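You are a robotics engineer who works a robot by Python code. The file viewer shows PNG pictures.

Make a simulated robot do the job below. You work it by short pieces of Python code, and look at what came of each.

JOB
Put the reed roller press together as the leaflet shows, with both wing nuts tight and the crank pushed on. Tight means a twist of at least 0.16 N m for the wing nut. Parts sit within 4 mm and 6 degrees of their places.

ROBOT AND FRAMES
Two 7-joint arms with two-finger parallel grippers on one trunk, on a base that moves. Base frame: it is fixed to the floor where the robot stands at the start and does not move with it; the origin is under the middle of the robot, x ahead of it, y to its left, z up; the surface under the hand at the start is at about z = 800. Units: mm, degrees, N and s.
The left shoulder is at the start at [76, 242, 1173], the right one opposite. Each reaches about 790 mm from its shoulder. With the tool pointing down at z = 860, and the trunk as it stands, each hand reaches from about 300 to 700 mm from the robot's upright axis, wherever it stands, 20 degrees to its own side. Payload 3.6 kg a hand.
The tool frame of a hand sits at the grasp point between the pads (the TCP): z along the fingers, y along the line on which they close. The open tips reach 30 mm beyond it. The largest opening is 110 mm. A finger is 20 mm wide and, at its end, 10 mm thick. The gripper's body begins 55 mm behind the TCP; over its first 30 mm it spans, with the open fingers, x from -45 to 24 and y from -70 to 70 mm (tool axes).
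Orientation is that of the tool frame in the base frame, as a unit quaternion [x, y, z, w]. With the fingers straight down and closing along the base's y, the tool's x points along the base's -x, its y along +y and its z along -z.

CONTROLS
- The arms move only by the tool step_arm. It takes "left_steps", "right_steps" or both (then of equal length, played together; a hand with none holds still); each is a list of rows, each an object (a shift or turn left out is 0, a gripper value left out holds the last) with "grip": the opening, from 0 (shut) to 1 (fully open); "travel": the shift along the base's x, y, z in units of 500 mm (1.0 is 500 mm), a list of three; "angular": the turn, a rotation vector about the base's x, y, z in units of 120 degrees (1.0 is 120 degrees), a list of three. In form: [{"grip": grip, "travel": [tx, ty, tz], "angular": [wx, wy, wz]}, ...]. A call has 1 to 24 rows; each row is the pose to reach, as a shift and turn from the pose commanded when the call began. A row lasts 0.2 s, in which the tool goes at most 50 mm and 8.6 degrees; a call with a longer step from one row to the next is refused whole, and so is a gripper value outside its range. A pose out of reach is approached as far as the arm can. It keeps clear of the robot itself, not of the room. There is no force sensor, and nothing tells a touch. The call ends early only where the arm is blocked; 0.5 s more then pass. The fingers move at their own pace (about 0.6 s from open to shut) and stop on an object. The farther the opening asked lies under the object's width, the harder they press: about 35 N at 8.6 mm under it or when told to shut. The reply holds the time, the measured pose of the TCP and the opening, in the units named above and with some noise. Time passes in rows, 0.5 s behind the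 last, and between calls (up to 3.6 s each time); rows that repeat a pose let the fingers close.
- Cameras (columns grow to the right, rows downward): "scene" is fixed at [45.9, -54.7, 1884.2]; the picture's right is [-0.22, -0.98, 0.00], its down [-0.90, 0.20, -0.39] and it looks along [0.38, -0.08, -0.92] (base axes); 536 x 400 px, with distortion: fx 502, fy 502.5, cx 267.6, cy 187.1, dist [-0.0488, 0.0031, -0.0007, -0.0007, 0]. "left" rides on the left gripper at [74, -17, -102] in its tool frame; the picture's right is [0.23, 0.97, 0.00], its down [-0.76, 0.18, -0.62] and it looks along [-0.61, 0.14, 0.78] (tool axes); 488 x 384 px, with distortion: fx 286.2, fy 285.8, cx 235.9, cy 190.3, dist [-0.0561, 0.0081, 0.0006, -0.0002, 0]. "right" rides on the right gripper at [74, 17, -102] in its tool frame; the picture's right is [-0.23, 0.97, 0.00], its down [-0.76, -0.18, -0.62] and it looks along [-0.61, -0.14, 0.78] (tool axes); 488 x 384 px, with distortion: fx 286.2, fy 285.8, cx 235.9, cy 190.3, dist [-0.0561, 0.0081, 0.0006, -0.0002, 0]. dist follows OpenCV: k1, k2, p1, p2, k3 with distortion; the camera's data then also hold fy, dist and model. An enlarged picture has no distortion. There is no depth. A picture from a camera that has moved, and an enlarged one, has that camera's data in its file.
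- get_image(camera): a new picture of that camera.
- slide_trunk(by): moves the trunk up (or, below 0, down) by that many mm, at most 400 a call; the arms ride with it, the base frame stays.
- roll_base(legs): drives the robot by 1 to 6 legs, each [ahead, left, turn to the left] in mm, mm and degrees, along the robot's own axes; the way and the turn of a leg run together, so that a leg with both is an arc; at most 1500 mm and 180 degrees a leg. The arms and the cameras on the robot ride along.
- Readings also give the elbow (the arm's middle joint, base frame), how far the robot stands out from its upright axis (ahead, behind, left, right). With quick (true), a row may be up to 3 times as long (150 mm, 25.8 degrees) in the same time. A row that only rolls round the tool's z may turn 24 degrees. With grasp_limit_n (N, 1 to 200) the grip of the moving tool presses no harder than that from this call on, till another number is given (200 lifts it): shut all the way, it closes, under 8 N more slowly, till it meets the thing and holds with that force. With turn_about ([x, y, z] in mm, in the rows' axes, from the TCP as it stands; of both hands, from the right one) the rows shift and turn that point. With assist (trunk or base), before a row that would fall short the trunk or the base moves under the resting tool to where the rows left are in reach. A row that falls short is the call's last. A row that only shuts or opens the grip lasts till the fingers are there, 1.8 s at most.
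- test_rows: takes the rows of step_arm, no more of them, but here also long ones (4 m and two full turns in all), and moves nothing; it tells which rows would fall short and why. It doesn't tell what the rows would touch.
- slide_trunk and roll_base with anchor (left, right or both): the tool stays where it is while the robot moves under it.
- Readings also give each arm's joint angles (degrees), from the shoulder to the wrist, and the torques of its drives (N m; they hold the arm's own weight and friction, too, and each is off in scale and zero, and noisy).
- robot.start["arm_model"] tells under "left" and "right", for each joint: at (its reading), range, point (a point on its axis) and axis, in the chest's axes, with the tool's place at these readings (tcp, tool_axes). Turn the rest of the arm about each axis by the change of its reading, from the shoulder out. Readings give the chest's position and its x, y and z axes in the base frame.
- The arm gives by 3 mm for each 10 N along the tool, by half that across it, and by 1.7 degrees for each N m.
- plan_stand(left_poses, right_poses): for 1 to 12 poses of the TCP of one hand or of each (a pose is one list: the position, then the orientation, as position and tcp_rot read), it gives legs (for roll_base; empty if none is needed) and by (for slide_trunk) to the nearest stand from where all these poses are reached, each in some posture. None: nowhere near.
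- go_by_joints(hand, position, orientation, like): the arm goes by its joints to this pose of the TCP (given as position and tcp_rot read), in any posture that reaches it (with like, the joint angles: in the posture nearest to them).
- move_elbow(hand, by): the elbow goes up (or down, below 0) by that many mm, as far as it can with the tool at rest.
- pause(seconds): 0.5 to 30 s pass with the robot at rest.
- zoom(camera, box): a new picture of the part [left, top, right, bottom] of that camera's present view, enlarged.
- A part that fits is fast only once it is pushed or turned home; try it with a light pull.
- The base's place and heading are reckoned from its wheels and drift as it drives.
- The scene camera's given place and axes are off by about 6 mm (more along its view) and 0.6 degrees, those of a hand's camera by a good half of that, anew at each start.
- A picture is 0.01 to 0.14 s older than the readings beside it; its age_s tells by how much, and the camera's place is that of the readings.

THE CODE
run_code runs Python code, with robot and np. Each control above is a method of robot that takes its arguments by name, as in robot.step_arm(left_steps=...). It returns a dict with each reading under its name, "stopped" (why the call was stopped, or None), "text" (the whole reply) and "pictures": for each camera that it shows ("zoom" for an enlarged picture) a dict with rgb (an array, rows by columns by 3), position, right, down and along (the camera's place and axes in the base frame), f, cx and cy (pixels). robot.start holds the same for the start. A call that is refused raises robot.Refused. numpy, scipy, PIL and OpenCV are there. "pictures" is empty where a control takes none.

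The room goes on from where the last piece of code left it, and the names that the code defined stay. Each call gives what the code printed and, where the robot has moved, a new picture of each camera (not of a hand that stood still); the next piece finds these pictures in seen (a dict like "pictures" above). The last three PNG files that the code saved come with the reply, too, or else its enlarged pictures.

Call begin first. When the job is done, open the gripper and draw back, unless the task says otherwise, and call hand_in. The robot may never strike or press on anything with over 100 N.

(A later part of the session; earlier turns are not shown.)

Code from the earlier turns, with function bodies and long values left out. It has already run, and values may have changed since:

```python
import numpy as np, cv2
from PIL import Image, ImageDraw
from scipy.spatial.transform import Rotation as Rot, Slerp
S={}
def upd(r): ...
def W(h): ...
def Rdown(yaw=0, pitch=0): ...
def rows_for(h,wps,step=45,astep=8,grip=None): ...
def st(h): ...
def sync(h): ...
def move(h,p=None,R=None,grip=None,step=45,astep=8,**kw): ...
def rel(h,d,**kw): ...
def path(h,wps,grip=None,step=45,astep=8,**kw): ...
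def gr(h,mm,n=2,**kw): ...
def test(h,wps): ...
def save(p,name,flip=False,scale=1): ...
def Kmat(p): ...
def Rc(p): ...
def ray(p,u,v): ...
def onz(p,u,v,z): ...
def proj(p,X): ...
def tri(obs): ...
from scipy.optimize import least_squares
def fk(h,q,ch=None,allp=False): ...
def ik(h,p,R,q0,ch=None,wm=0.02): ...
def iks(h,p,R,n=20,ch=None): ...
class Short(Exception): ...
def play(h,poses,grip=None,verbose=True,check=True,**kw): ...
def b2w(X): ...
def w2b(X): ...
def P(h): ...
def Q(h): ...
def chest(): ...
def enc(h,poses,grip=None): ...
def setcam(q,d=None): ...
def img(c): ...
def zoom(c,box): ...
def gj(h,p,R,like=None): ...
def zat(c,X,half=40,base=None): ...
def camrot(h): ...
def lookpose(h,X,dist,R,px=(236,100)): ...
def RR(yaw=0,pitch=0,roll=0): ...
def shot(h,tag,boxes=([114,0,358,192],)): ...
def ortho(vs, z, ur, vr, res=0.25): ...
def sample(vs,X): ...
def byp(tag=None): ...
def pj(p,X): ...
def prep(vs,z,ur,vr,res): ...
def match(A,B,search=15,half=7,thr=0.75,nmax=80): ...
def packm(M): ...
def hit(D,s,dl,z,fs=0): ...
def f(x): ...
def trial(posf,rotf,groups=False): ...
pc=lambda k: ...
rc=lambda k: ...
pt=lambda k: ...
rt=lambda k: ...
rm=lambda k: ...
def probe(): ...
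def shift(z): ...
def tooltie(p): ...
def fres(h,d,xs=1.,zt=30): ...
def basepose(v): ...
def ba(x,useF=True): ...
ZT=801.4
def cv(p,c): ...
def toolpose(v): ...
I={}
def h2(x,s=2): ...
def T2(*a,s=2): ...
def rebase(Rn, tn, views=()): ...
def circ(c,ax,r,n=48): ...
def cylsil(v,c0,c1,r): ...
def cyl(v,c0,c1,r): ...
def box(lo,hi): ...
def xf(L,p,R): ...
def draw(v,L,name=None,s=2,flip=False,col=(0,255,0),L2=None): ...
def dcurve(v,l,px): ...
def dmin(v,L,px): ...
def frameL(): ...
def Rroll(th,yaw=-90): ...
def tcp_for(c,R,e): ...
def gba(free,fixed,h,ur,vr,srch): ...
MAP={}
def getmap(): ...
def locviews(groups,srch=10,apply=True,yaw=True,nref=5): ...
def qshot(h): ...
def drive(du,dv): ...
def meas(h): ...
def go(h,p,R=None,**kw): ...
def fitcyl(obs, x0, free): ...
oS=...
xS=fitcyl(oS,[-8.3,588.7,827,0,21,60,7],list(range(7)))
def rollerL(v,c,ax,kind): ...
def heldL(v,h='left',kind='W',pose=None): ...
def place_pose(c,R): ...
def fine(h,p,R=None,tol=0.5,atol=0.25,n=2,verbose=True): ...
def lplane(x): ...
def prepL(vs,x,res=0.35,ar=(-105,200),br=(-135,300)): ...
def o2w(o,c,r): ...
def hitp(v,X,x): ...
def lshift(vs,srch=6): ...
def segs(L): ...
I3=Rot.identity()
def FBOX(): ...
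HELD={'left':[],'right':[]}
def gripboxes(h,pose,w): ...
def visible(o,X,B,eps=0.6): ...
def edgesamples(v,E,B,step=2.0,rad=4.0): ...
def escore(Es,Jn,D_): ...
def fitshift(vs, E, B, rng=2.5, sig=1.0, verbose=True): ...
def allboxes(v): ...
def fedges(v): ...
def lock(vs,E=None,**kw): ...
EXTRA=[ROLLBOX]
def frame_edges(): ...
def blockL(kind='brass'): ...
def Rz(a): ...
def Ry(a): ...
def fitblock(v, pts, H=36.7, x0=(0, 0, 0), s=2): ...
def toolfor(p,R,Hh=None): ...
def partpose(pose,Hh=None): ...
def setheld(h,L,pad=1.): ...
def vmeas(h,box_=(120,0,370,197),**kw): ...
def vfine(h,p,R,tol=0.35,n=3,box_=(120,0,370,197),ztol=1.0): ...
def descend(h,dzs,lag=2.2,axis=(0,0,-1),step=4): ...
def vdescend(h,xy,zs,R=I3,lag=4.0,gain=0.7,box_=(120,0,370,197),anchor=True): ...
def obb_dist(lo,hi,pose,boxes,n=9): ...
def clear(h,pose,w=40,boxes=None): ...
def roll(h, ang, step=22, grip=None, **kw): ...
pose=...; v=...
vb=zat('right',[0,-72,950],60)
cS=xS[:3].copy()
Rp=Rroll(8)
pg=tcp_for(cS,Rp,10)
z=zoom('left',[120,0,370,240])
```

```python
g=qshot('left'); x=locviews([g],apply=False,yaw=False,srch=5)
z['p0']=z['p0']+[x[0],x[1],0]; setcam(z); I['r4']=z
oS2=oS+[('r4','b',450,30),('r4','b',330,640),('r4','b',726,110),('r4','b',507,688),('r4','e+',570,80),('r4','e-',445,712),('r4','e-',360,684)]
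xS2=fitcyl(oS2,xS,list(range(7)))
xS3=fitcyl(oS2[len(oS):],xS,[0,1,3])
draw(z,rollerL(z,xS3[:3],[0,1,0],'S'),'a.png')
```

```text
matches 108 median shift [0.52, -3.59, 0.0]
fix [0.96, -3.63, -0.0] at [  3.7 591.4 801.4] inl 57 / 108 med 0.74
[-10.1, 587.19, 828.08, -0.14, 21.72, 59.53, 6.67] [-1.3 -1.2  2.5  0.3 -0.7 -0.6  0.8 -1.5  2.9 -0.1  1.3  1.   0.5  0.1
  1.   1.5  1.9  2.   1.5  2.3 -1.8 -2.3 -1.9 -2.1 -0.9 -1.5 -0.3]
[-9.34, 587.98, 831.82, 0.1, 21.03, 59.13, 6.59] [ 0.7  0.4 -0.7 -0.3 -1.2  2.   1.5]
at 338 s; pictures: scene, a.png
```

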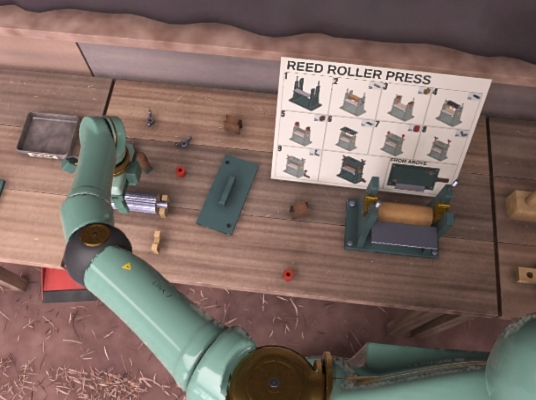

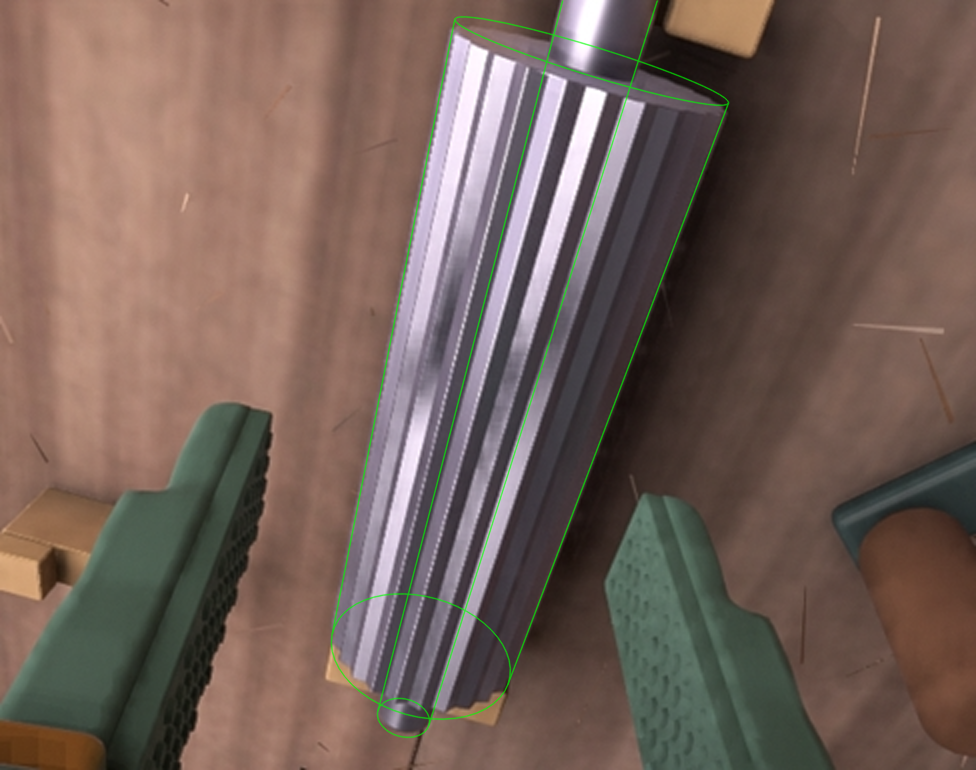

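```python
def tfit(g,srch=6,nref=6,sp=1.5,sr=0.12,apply=True):
    getmap();A=prep(g,ZT,(-165,290),(-250,760),0.35)
    ks=sorted(MAP,key=lambda k:-(MAP[k]['ok'][::8,::8]&A['ok'][::8,::8]).sum())[:nref];M=[]
    for k in ks: M+=match(A,MAP[k],search=srch,thr=0.7)
    if len(M)<4: print('few matches',len(M)); return np.zeros(6)
    a=np.array([q[1] for q in M]);b=np.array([q[3] for q in M]);o=g[0]['position']
    def F(x):
        w=Rot.from_rotvec(np.radians(x[3:])).apply(a-o);oo=o+x[:3];r=((oo+w*((ZT-oo[2])/w[:,2])[:,None])-b)[:,:2];F.e=np.linalg.norm(r,axis=1)
        r=r/0.3;r=r/(1+(r**2).sum(1,keepdims=True))**F.pw*0.6
        return np.r_[r.ravel(),x[:3]/sp,x[3:]/sr]
    x=np.r_[np.median(b-a,0),0,0,0]
    for F.pw in (0.25,0.5): x=least_squares(F,x,x_scale=[1,1,1,.2,.2,.2]).x
    F(x); print('tfit n',len(M),x.round(2).tolist(),'med',np.median(F.e).round(2),'inl',(F.e<0.6).sum())
    if apply:
        for v in g: fixview(v,x)
    return x
def fixview(v,x):
    Rr=Rot.from_rotvec(np.radians(x[3:]));o=v['position'].copy()
    v['p0']=o+x[:3]+Rr.apply(v['p0']-o);v['R0']=v['R0']@Rr.inv().as_matrix();setcam(v)
x=tfit(g,apply=False); tfit(g,apply=False,sp=5,sr=1)
v=g[0]; print(v['raw'][0]-v['p0'],v['tcp'][0],toolpose(v)[0],fk('left',v['J'])[0],S['robot x, y, heading'],chest()[0])
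```

```text
tfit n 126 [0.8, -2.91, 1.04, -0.08, 0.0, 0.01] med 0.25 inl 77
tfit n 126 [1.36, -2.22, 0.64, -0.31, 0.14, -0.03] med 0.23 inl 77
[ 0.2 -0.6  0.6] [ -8.9 589.5 890.2] [ -8.7 588.9 890.8] [ -8.6 586.2 891.2] [-83.7, -279.3, -19.2] [-407.2   -6.7 1271.1]
at 338 s; pictures: none, as the robot has not moved
```

```python
cS=np.array([-10.2,587.6,830.5]); off=np.array([-0.8,2.9,-1.0]); pg=tcp_for(cS,Rp,10)+off
move('left',pg+[0,0,4],Rp,step=12,verbose=False); fine('left',pg,Rp,n=2)
gr('left',0,n=4); pm,Rm=meas('left')
hold={'c':Rm.inv().apply(cS+off-pm),'ax':Rm.inv().apply([0,1,0])}; hold['c'][1]=0; print(hold)
z1=tooltie(zoom('left',[170,0,350,140]))
rel('left',[0,0,20],step=7); rel('left',[0,0,50],step=25); upd(robot.pause(seconds=0.6))
z2=tooltie(zoom('left',[170,0,350,140])); z3=tooltie(zoom('left',[140,140,320,280])); I['t3']=z2;I['t4']=z3
Image.fromarray(np.hstack([draw(q,rollerL(q,hold['c'],hold['ax'],'S'),s=1) for q in (z1,z2)])).save('a.png')
draw(z3,rollerL(z3,hold['c'],hold['ax'],'S'),'b.png'); print(S['left_joint torques'])
```

```text
left fine [ -7.8 590.2 849.3] left err [ 0.5 -0.3 -0. ] [-0.22, -0.01, -0.24] n 2 w 59.8
left pos [ -7.1 590.  849.9] err [ 0.7 -0.2  0.6] rot err [ 0.5  0.2 -0. ] w 43.0 J [  66.8   53.4  -93.5   35.6 -104.5   81.6   46.8]
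{'c': array([ 0.6,  0. , 20.6]), 'ax': array([ 1., -0.,  0.])}
left pos [ -8.6 590.6 868.3] err [-0.8  0.4 -1. ] rot err [0.4 0.1 0.2] w 43.0 J [  69.5   57.4  -94.4   42.7 -106.5   83.3   49.7]
left pos [ -6.6 590.1 918.8] err [ 1.2 -0.2 -0.5] rot err [0.4 0.1 0.2] w 43.0 J [  76.6   62.9  -96.    51.7 -111.1   89.7   51.1]
[14.73, 4.47, 7.35, -0.93, -0.15, 0.12, -0.03]
at 346 s; pictures: scene, left, a.png, b.png
```

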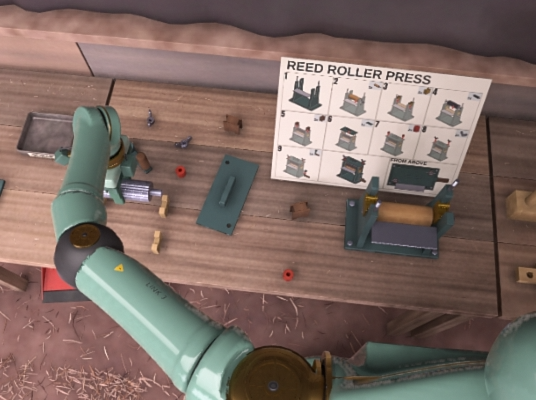

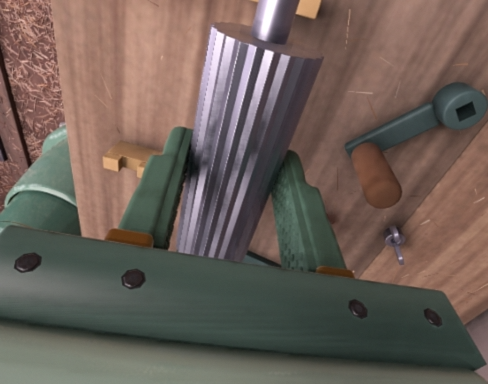

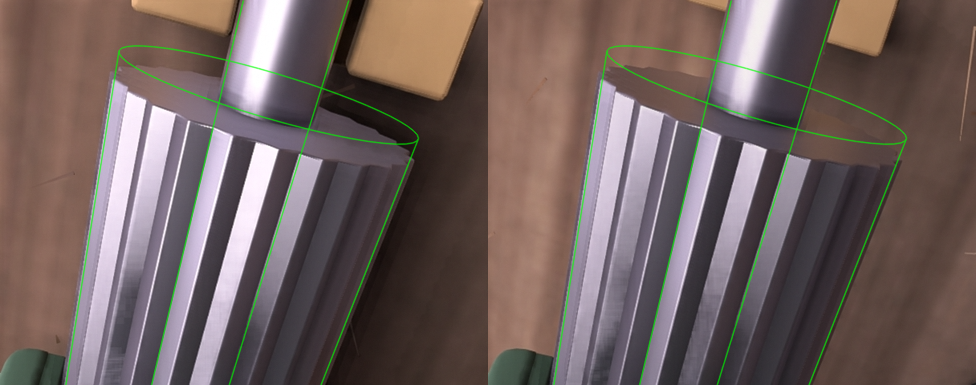

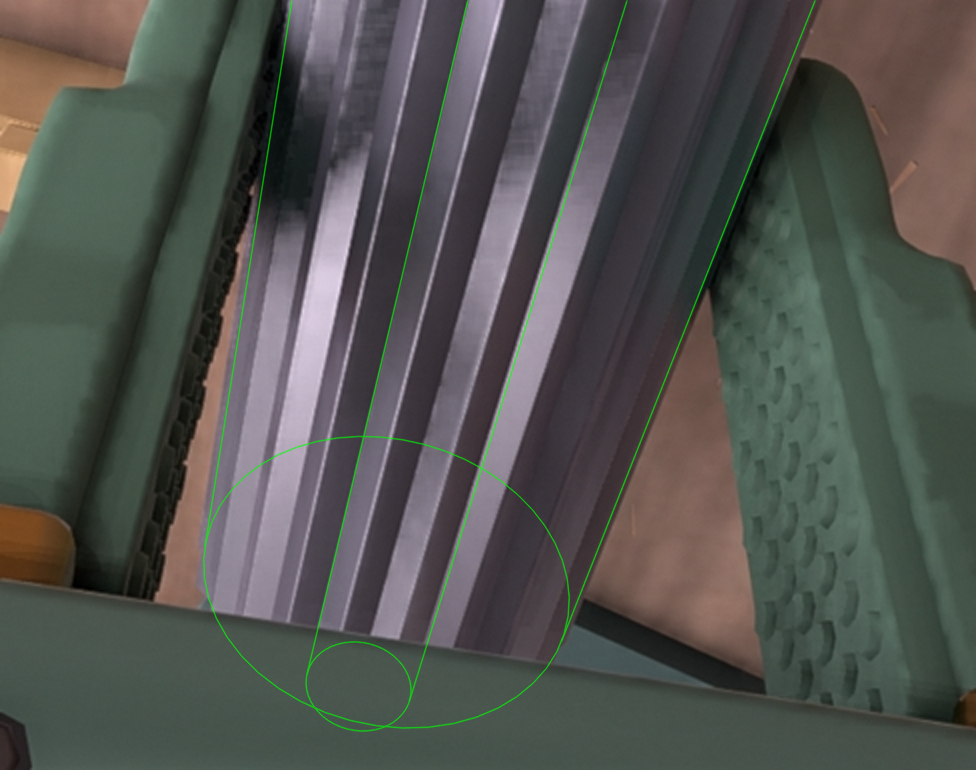

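```python
def F(x): return [dmin(I['t3'],[circ([x[0]+59.2,0,20.6],[1,0,0],21.6,200)],p) for p in [(279,146),(200,123),(340,159),(270,90)]]
s=least_squares(F,[-1.7]); print(s.x,s.fun); hold['c'][0]=s.x[0]
H_={'p':hold['c'].copy(),'R':Rp.inv()}
HELD['left']=[(hold['c']-[61,22,22],hold['c']+[61,22,22]),(hold['c']-[84,7,7],hold['c']+[84,7,7])]
print(clear('left',toolfor([0,0,944.7],I3),w=52))
path('left',[toolfor([-20,520,1075],I3),toolfor([0,200,1075],I3),toolfor([0,0,1072],I3)],step=30)
fine('left',*toolfor([0,0,1060],I3),n=1)
move('left',*toolfor([0,0,1000],I3),step=12,verbose=False)
pose,v=vfine('left',np.array([0,0,995]),I3,n=2,box_=(150,0,470,252),tol=0.5)
pp,Rp_=partpose(pose)
draw(v,frameL(),'a.png',L2=rollerL(v,pp,Rp_.apply([0,1,0]),'S'))
vb=zat('right',[0,-50,970],60); lock(vb); draw(vb,frameL(),'b.png',flip=True,L2=rollerL(vb,pp,Rp_.apply([0,1,0]),'S'))
```

```text
[-0.9] [ 1.  -1.3  2.   2.1]
{'rail': np.float64(42.1), 'motor': np.float64(23.9), 'body': np.float64(37.2), 'cam': np.float64(31.7), 'fing': np.float64(11.7), 'fing2': np.float64(19.4)}
left pos [   4.1    1.8 1091.4] err [ 1.2  0.9 -1. ] rot err [ 0.3 -0.1  0.4] w 43.0 J [  92.6   10.5  -85.5   85.2 -125.1  118.8  124.6]
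left fine [   3.     1.1 1081.9] left err [0.1 0.2 1.5] [-0.13, -0.06, -0.26] n 1 w 43.0
edge fit n 61 shift [-0.37, -0.31, 1.12] score 0.72 vs 0.61
  part [  0.1   0.6 996.7] err [0.06, 0.63, 1.67] [0.0, 0.02, 0.33]
edge fit n 55 shift [0.5, -0.62, 0.94] score 0.68 vs 0.41
  part [ -0.6   0.4 996.8] err [-0.63, 0.39, 1.84] [0.02, -0.07, -0.21]
edge fit n 51 shift [0.31, -1.06, 1.2] score 0.67 vs 0.25
  part [ -0.7   0.1 994.8] err [-0.72, 0.09, -0.23] [-0.05, -0.01, -0.23]
edge fit n 204 shift [1.44, -1.36, -1.26] score 0.85 vs 0.20
at 359 s; pictures: scene, left, a.png, b.png
```

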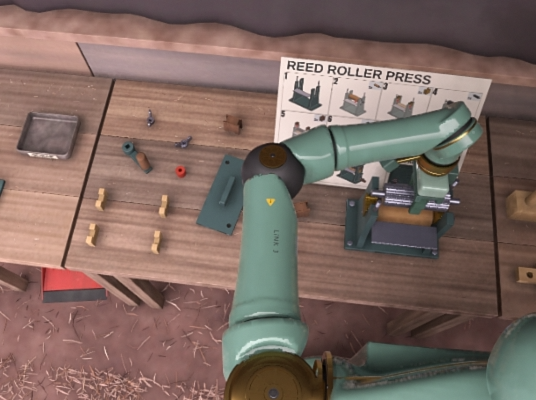

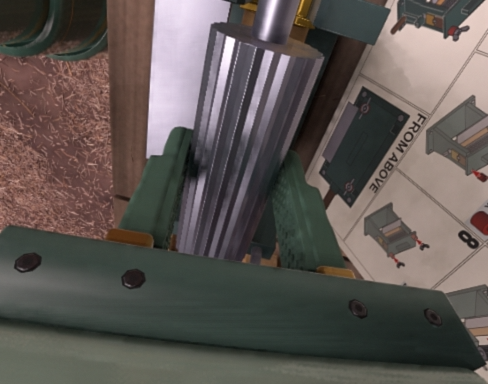

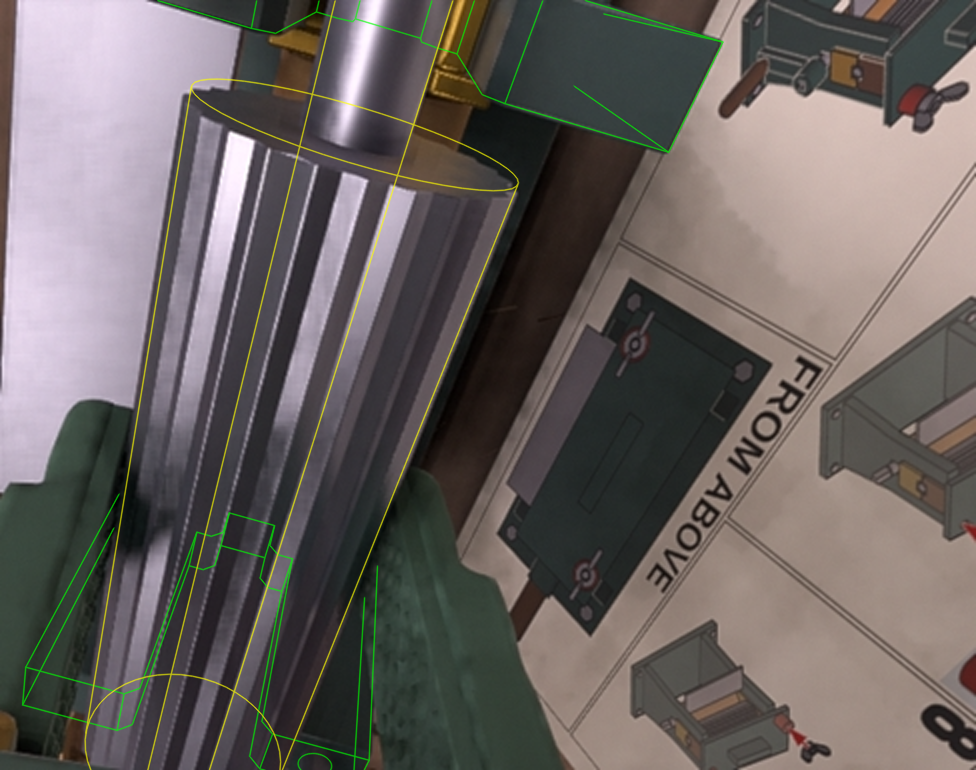

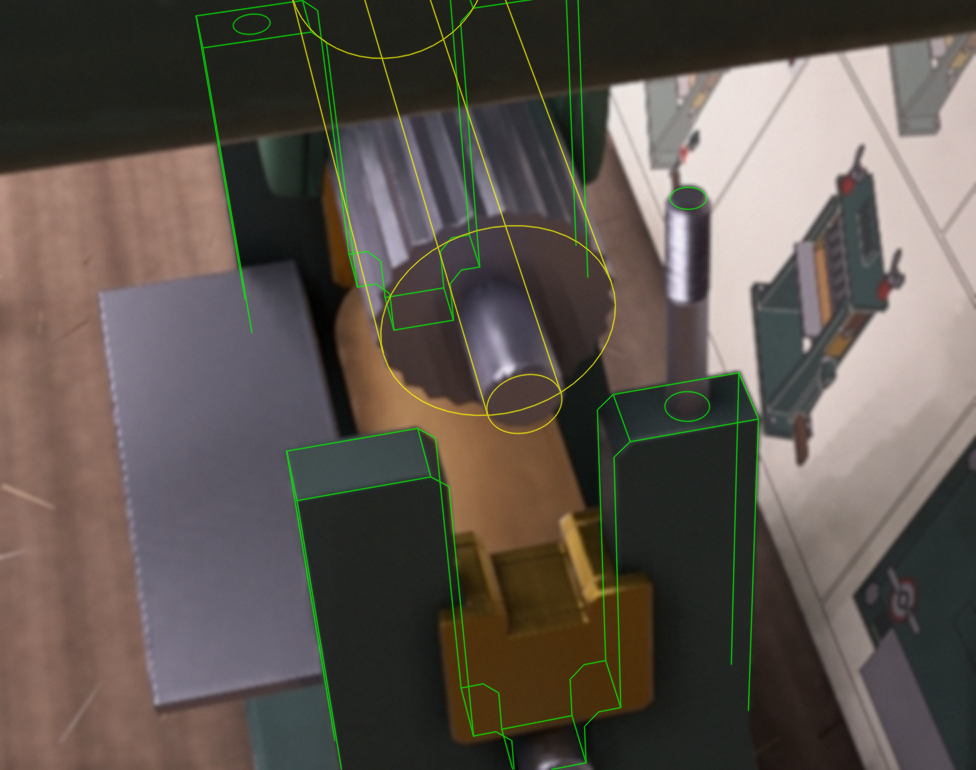

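```python
pose,v=vdescend('left',(0,-0.3),[985,975,969,965,960,955,951,948,945,942.5],gain=0.6,box_=(200,0,470,213),lag=3)
pp,Rp_=partpose(pose)
vb=zat('right',[0,-50,960],60); lock(vb); draw(vb,frameL(),'b.png',flip=True,L2=rollerL(vb,[0,0,944.7],[0,1,0],'S'))
draw(v,frameL(),'a.png')
```

```text
z 985.0 part [ -1.   -0.4 985.7] rot [ 0.  -0.  -0.2] dT [-0.  -0.2 -0.4  0.  -0.   0.  -0. ]
  z 975.0 part [  0.3  -1.4 976.4] rot [-0.  -0.  -0.2] dT [ 0.1  0.  -0.2  0.2  0.   0.  -0. ]
  z 969.0 part [ -0.9  -0.4 969.8] rot [-0.   0.  -0.2] dT [-0.6 -0.  -0.7  0.2  0.  -0.1  0.1]
  z 965.0 part [ -0.2  -0.1 966.3] rot [-0.  -0.  -0.2] dT [ 0.  -0.  -0.1  0.2  0.   0.   0. ]
  z 960.0 part [  0.9   0.1 960.4] rot [-0.  -0.  -0.2] dT [ 0.4  0.2 -0.4  0.  -0.  -0.   0. ]
  z 955.0 part [  0.3   0.6 956.3] rot [-0.  -0.  -0.2] dT [ 0.3 -0.7 -0.3  0.6  0.  -0.   0. ]
  z 951.0 part [ -0.1   0.1 951.6] rot [-0.  -0.  -0.3] dT [-0.4 -0.6 -0.4  0.5  0.   0.  -0. ]
  z 948.0 part [  1.1  -0.2 949.5] rot [-0.  -0.  -0.2] dT [-0.2 -0.4 -0.3  0.8  0.   0.  -0. ]
  z 945.0 part [  0.8  -0.4 945.6] rot [-0.  -0.  -0.2] dT [ 0.4 -0.3 -0.5  0.5 -0.1  0.   0. ]
  z 942.5 part [  0.    0.2 945.5] rot [ 0.1 -0.1 -0.2] dT [-3.4 -0.2 -2.6  1.   0.3  0.2 -0. ]
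edge fit n 204 shift [1.62, -1.69, -1.06] score 0.85 vs 0.21
at 373 s; pictures: scene, left, b.png, a.png
```

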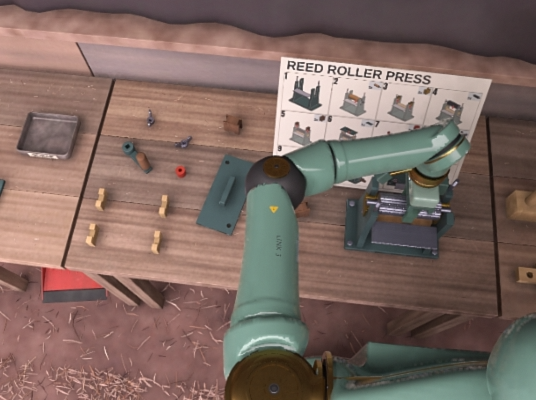

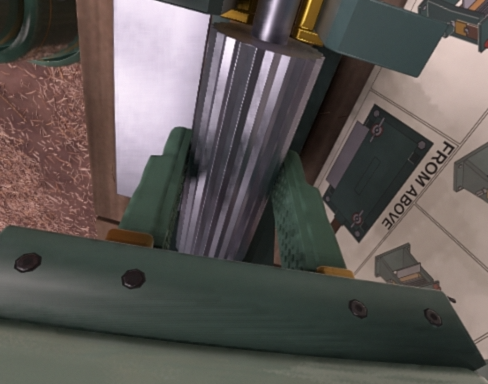

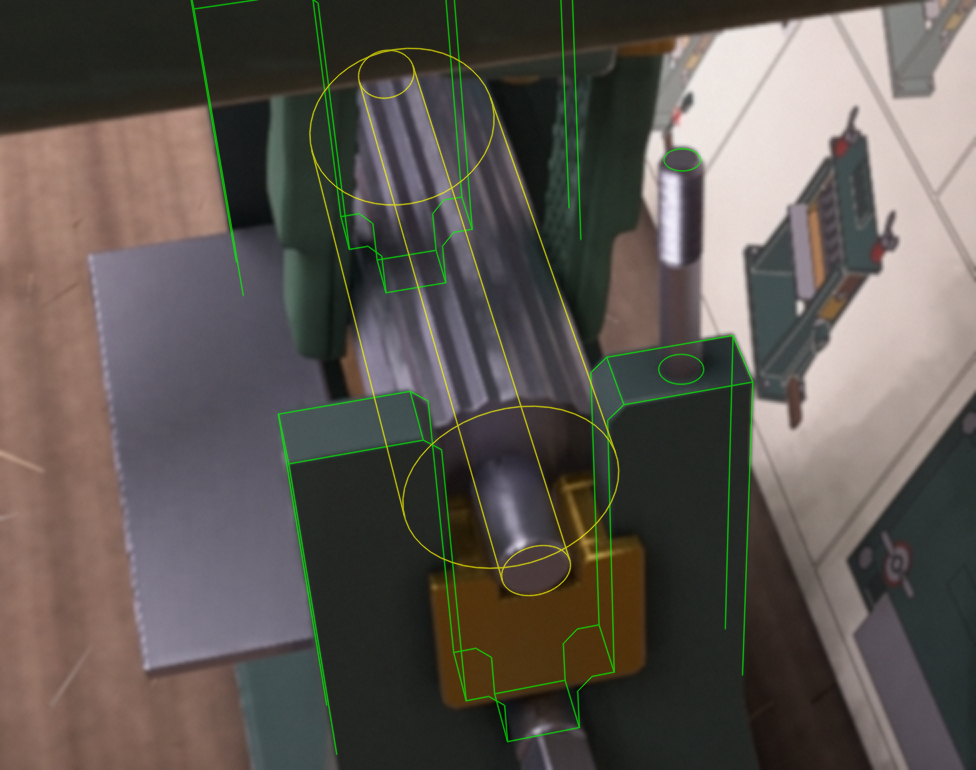

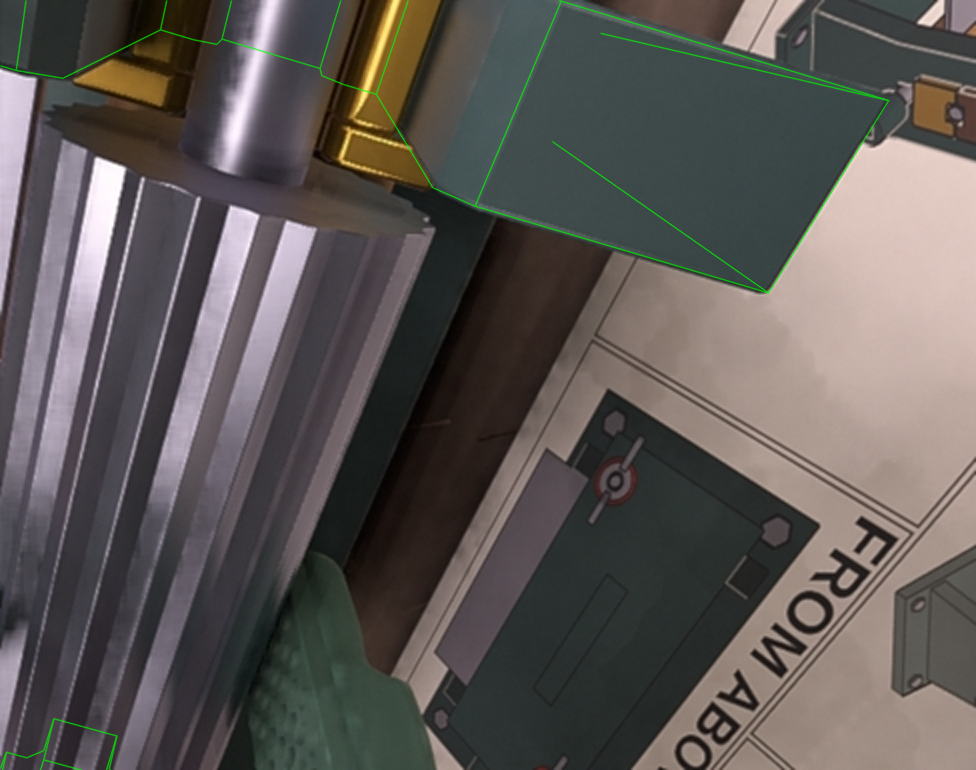

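```python
rel('left',[0,0,1.0],verbose=False); gr('left',53,n=3,verbose=False)
rel('left',[0,0,35],step=10,verbose=False); rel('left',[0,0,85],step=30)
HELD['left']=[]
EXTRA.append((np.zeros(3),I3,np.array([-20,-60,924.]),np.array([20,60,966.])))
pb=np.array([14.2,210.6,ZT]);Rb=Rz(-69.3);Rg=Rb*RR(0);tip=pb+[0,0,38.7-13];pg=tip+[0,0,30]
print(clear('left',(pg,Rg)))
path('left',[([10,230,1080],Rg),(pg+[0,0,45],Rg)],grip=42/110)
fine('left',pg+[0,0,32],Rg,n=1)
v=zat('left',pb+[0,0,25],60); I['n1c']=v; draw(v,xf(blockL('brown'),pb,Rb),'a.png')
```

```text
left pos [   4.6    0.8 1082.7] err [ 2.8  0.4 -1.7] rot err [ 0.  -0.   0.2] w 53.1 J [  92.1   10.7  -86.2   85.  -124.5  117.1  124.6]
{'rail': np.float64(81.6), 'motor': np.float64(68.6), 'body': np.float64(71.5), 'cam': np.float64(167.6), 'fing': np.float64(103.7), 'fing2': np.float64(84.7)}
left pos [ 10.3 210.4 902.1] err [-3.9 -0.2  0. ] rot err [0.1 0.2 0. ] w 42.1 J [  68.8   42.4  -87.3   97.3 -139.    93.4  138.8]
left fine [ 14.7 211.  890.2] left err [0.5 0.4 1.1] [0.06, 0.03, -0.05] n 1 w 42.1
at 382 s; pictures: scene, left, a.png
```

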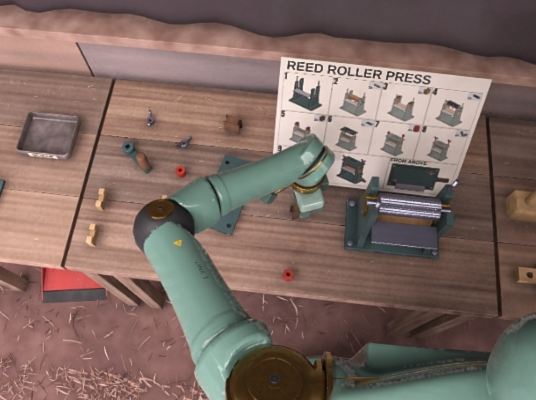

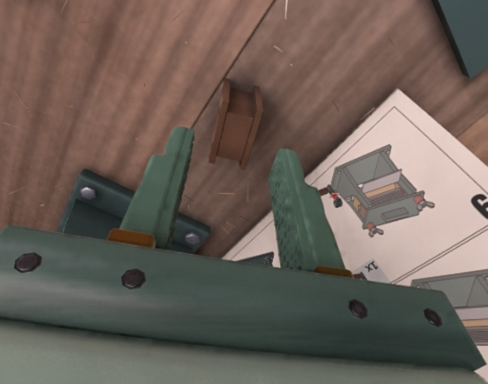

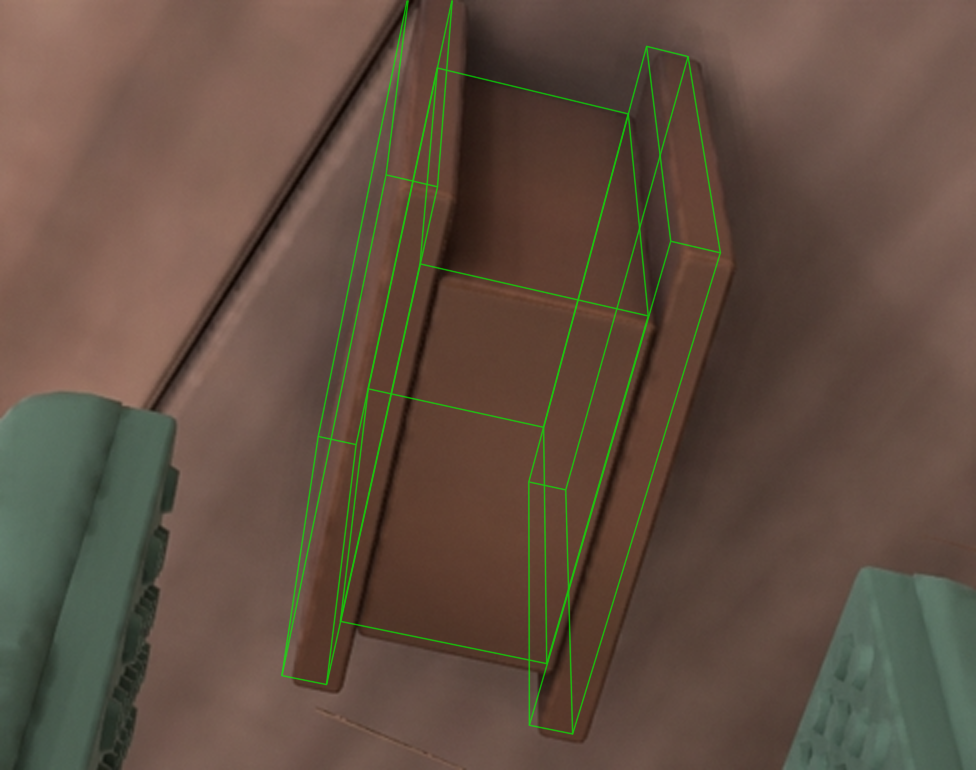

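```python
pb=pb+Rb.apply([0.6,0.9,0]);pg=pb+[0,0,38.7-13+30]
move('left',pg+[0,0,3],Rg,step=12,verbose=False); fine('left',pg,Rg,n=2)
gr('left',0,n=4); pm,Rm=meas('left')
H_={'p':Rm.inv().apply(pb-pm),'R':Rg.inv()*Rb}; H_['p'][1]=0; print(H_['p'])
rel('left',[0,0,60],step=15); upd(robot.pause(seconds=0.5))
v=tooltie(zoom('left',[170,70,310,220])); I['t5']=v; draw(v,xf(blockL('brown'),H_['p'],H_['R']),'a.png')
```

```text
left fine [ 15.6 210.  856.1] left err [ 0.3 -0.3 -1. ] [0.22, -0.25, -0.02] n 2 w 42.1
left pos [ 16.1 209.7 856.1] err [ 0.6 -0.3  0. ] rot err [ 0.  0. -0.] w 21.8 J [  63.9   39.3  -87.3   90.4 -140.5   87.7  138.5]
[-0.2  0.  54.6]
left pos [ 16.2 211.2 916.6] err [0.7 1.2 0.5] rot err [-0.   0.2 -0. ] w 21.8 J [  71.9   42.9  -88.    98.4 -137.5   94.7  138.6]
at 390 s; pictures: scene, left, a.png
```

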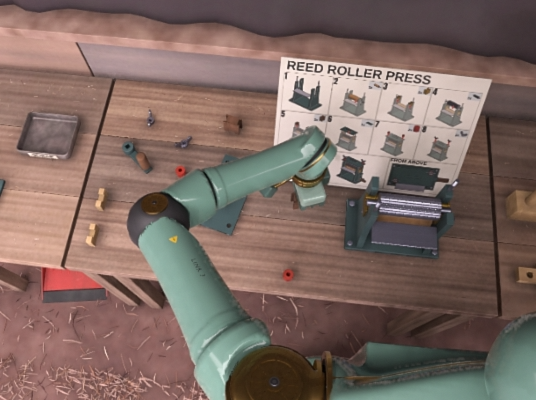

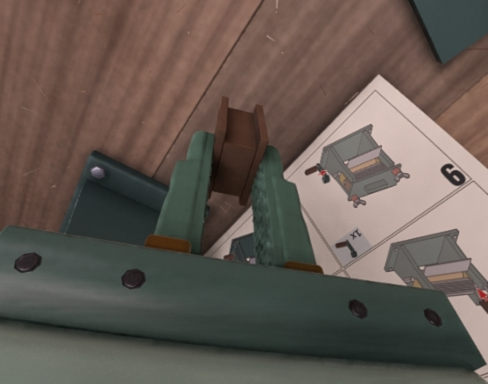

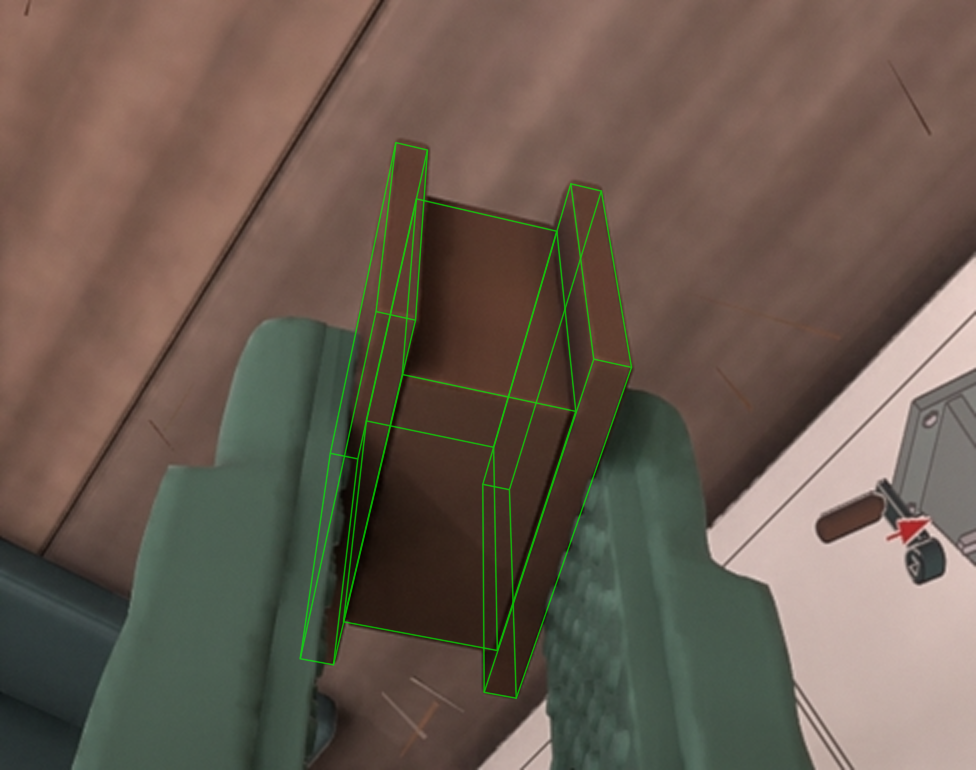

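```python
setheld('left',blockL('brown'),pad=0.3); R180=Rz(180)
path('left',[toolfor([10,200,1045],Rz(-120)),toolfor([0,60,1050],R180),toolfor([0,-72.5,1045],R180)],step=35)
fine('left',*toolfor([0,-72.5,1030],R180),n=1)
move('left',*toolfor([0,-72.5,992],R180),step=12,verbose=False)
pose,v=vfine('left',np.array([-0.1,-72.5,988]),R180,n=2)
draw(v,frameL(),'a.png',L2=xf(blockL('brown'),*partpose(pose)))
vb=zat('right',[0,-72,970],60); lock(vb); draw(vb,frameL(),'b.png',flip=True,L2=xf(blockL('brown'),*partpose(pose)))
```

```text
left pos [  -0.   -69.9 1100.3] err [-0.2  2.6  0.7] rot err [-0.  -0.  -0.4] w 21.8 J [ 101.5   -0.6  -93.7   79.9 -116.3  106.    45.5]
left fine [   0.6  -73.8 1086.5] left err [ 0.4 -1.3  1.9] [-0.01, 0.09, 0.16] n 1 w 21.8
edge fit n 54 shift [1.06, -1.19, 1.49] score 0.84 vs 0.44
  part [ -0.  -73.4 987.7] err [0.09, -0.9, -0.31] [0.04, 0.09, 0.2]
edge fit n 57 shift [1.32, -0.31, 1.64] score 0.90 vs 0.36
  part [ -0.3 -72.  986.8] err [-0.21, 0.51, -1.17] [0.12, 0.09, -0.3]
edge fit n 49 shift [0.88, 0.69, 1.64] score 0.91 vs 0.63
  part [ -0.5 -72.3 988.3] err [-0.42, 0.22, 0.31] [0.19, -0.39, 0.27]
edge fit n 195 shift [1.62, -1.51, -0.99] score 0.88 vs 0.22
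at 401 s; pictures: scene, left, a.png, b.png
```

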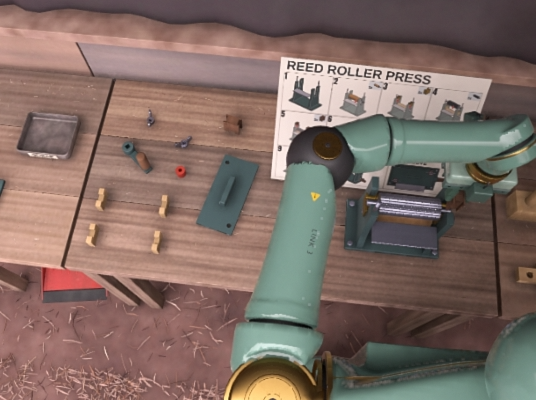

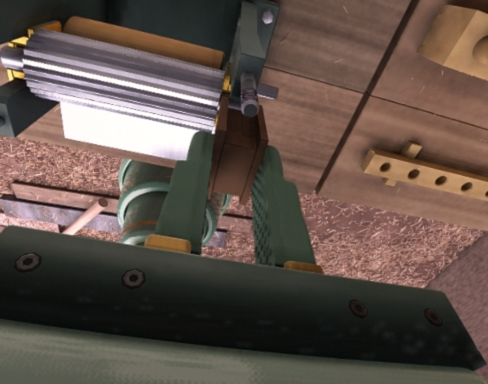

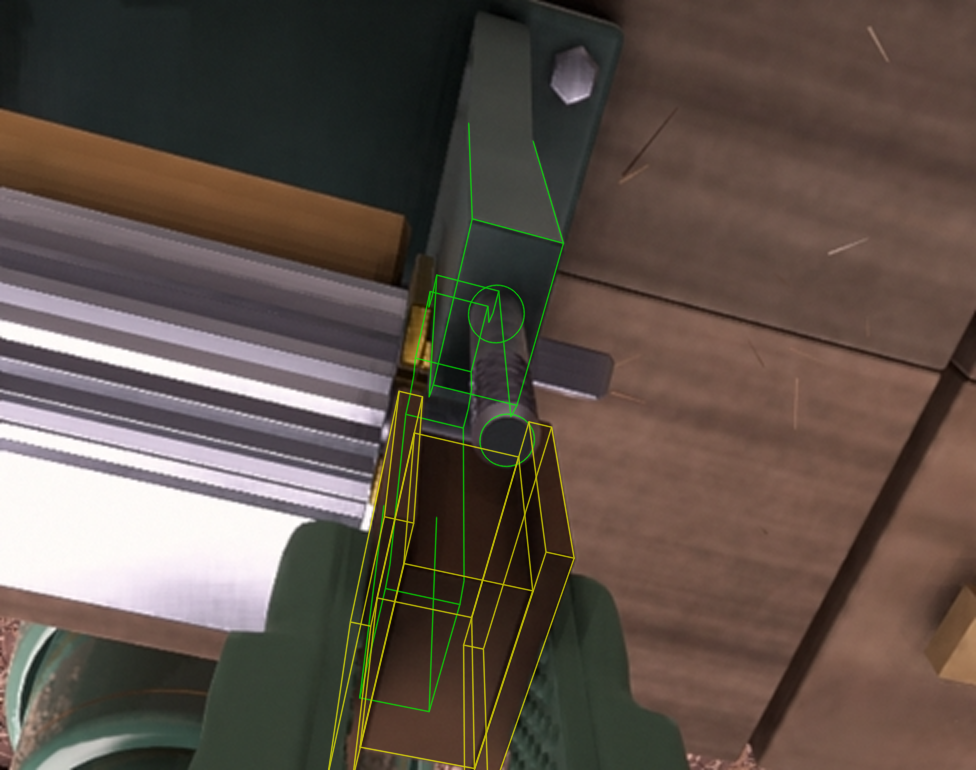

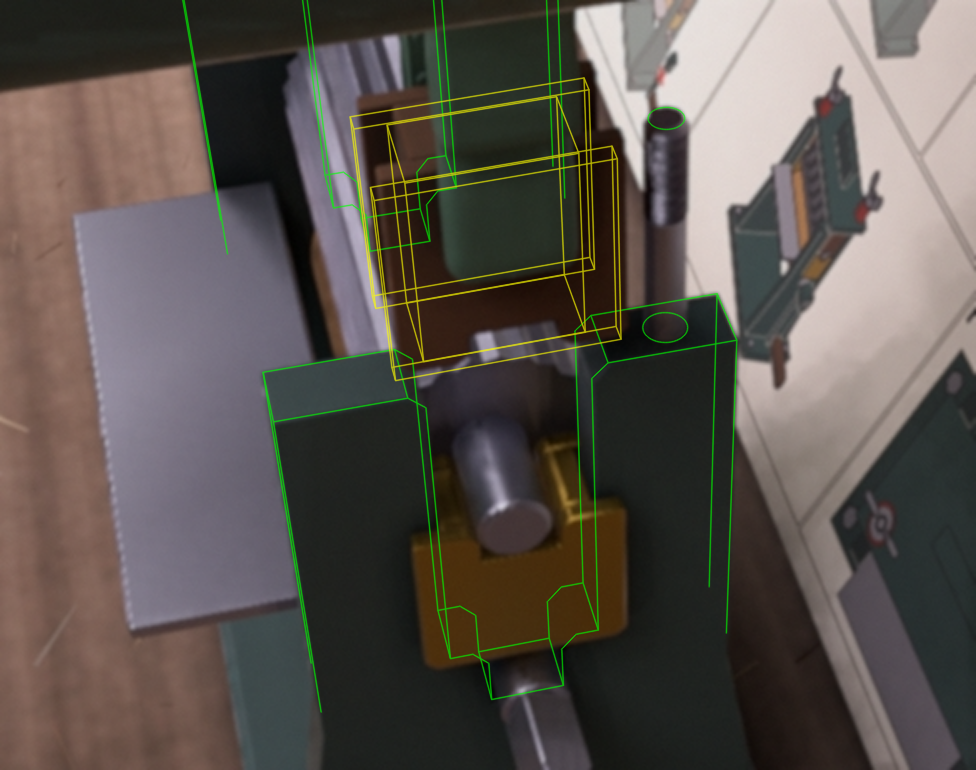

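```python
def bright(v,g=0.55):
    q=dict(v); q['rgb']=(255*(v['rgb']/255.)**g).astype(np.uint8); return q
z=zat('right',[0,-72,1000],41); z['p0']=vb['p0'].copy(); setcam(z); I['s2']=z
draw(bright(z),frameL(),'b.png',flip=True,L2=xf(blockL('brown'),*partpose(pose))); save(bright(z),'a.png',flip=True,scale=2)
```

```text
at 401 s; pictures: b.png, a.png
```

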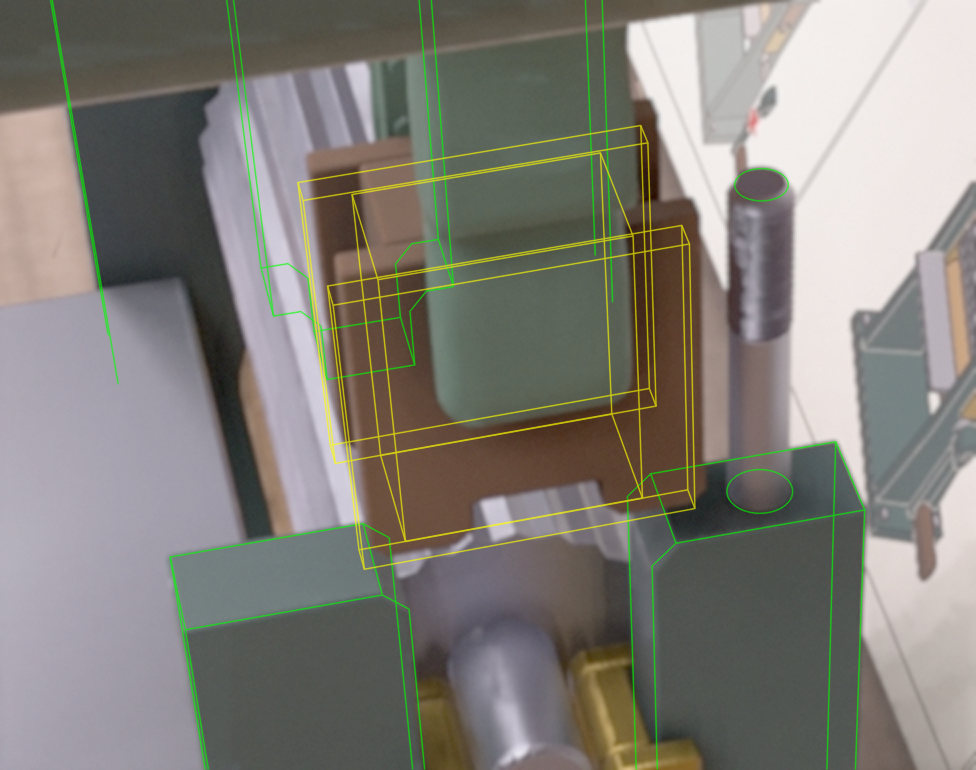

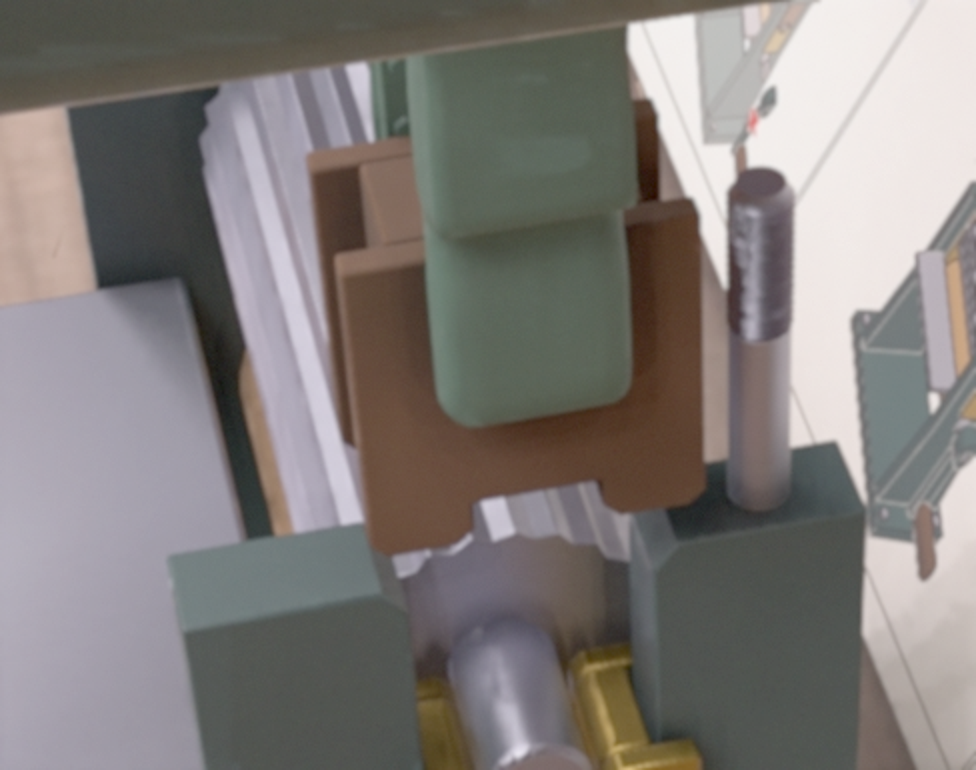

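```python
H_['p']=H_['p']+[1.1,0,-2.0]
pose,v=vdescend('left',(-0.1,-72.5),[987,984,981,978,975,971],R=R180)
z=zat('right',[0,-72,985],41); lock(z); draw(bright(z),frameL(),'b.png',flip=True,L2=xf(blockL('brown'),*partpose(pose)))
```

```text
z 987.0 part [ -0.1 -71.6 987.1] rot [ 0.2 -0.4  0.2] dT [ 0.3  0.1 -0.3 -0.1  0.  -0.1  0. ]
  z 984.0 part [ -0.  -72.8 984. ] rot [ 0.2 -0.4  0.2] dT [ 0.3  0.1 -0.2  0.3  0.  -0.   0.1]
  z 981.0 part [  0.1 -72.4 981.6] rot [ 0.2 -0.4  0.2] dT [ 0.2 -0.3  0.2  0.4  0.  -0.   0. ]
  z 978.0 part [ -0.2 -73.2 979.2] rot [ 0.2 -0.4  0.1] dT [ 0.3 -0.6  0.2  0.4  0.1 -0.2  0. ]
  z 975.0 part [ -0.6 -72.8 975.1] rot [ 0.1 -0.4  0.2] dT [ 0.  -0.3 -0.2  0.4  0.1  0.  -0. ]
  z 971.0 part [ -0.5 -72.9 971.5] rot [ 0.2 -0.4  0.1] dT [-0.1 -0.8 -0.   0.8  0.3  0.1  0. ]
edge fit n 143 shift [1.63, -1.8, -0.7] score 0.86 vs 0.16
at 409 s; pictures: scene, left, b.png
```

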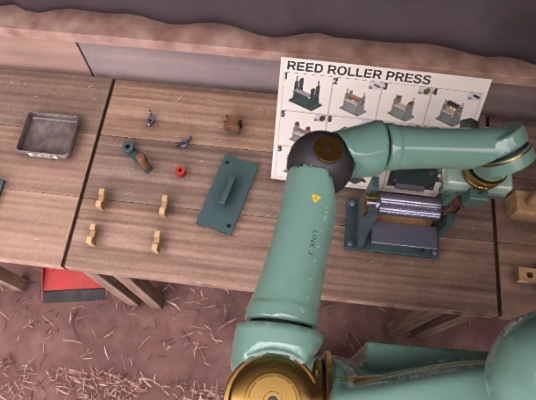

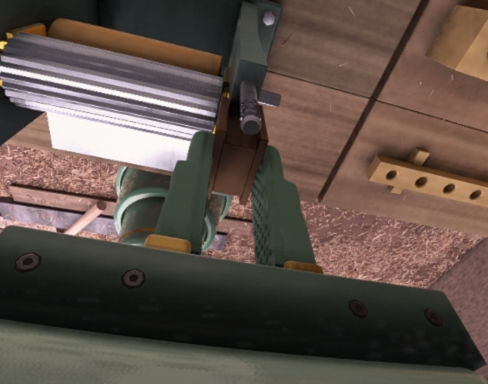

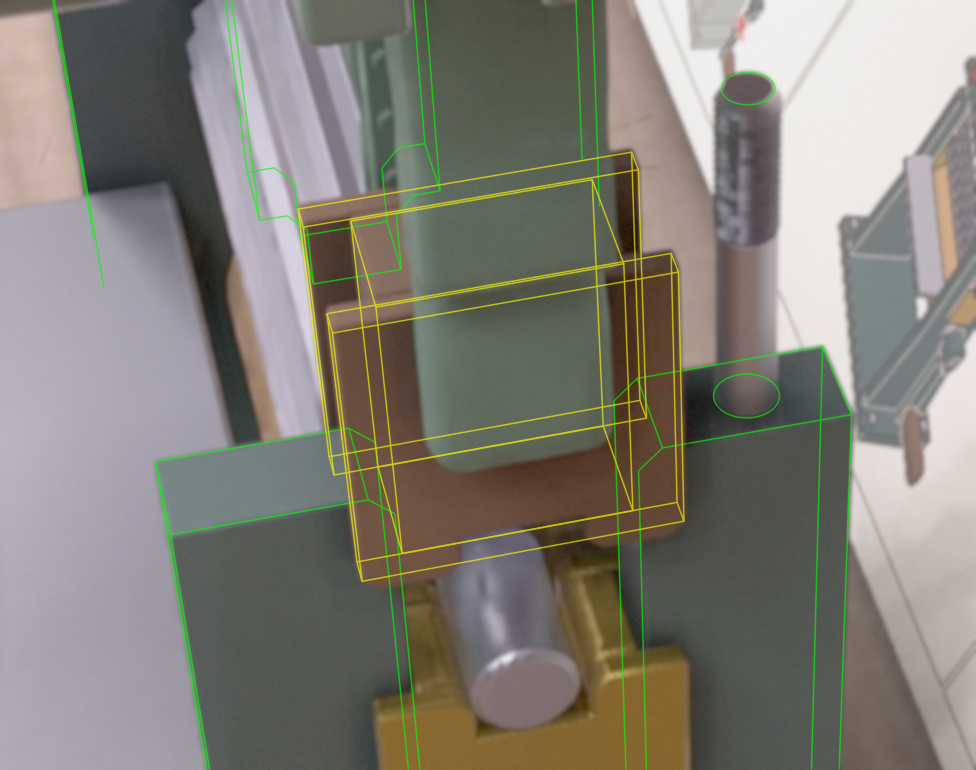

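```python
pose,v=vdescend('left',(-0.2,-72.6),[967,962,956,952,949,946.5,944.5],R=R180,gain=0.45,anchor=False,lag=2.5)
z=zat('right',[0,-72,970],41); lock(z); draw(bright(z),frameL(),'b.png',flip=True,L2=xf(blockL('brown'),*partpose(pose)))
```

```text
z 967.0 part [ -0.2 -73.2 968. ] rot [ 0.3 -0.4  0.2] dT [ 0.4  0.7 -0.2 -0.5 -0.4 -0.2 -0. ]
  z 962.0 part [ -0.1 -72.1 964. ] rot [-0.1 -0.4  0.1] dT [-0.1  2.  -1.8 -0.8 -0.5  0.5  0. ]
  z 956.0 part [  0.4 -72.  958.2] rot [-0.2 -0.4  0.1] dT [-0.2  1.7 -1.8 -0.7 -0.5  0.4 -0. ]
  z 952.0 part [ -0.1 -72.1 954.3] rot [ 0.  -0.4  0.2] dT [ 0.3  1.2 -1.2 -0.6 -0.5  0.2 -0. ]
  z 949.0 part [  0.1 -72.1 950.9] rot [ 0.1 -0.3  0.2] dT [ 0.3  1.3 -1.4 -0.6 -0.6  0.2  0. ]
  z 946.5 part [  0.1 -72.1 950.6] rot [ 0.  -0.2  0.2] dT [-1.3  1.2 -2.5 -1.1 -0.6  0.   0. ]
  blocked
edge fit n 135 shift [0.94, -2.0, -0.88] score 0.89 vs 0.22
at 418 s; pictures: scene, left, b.png
```

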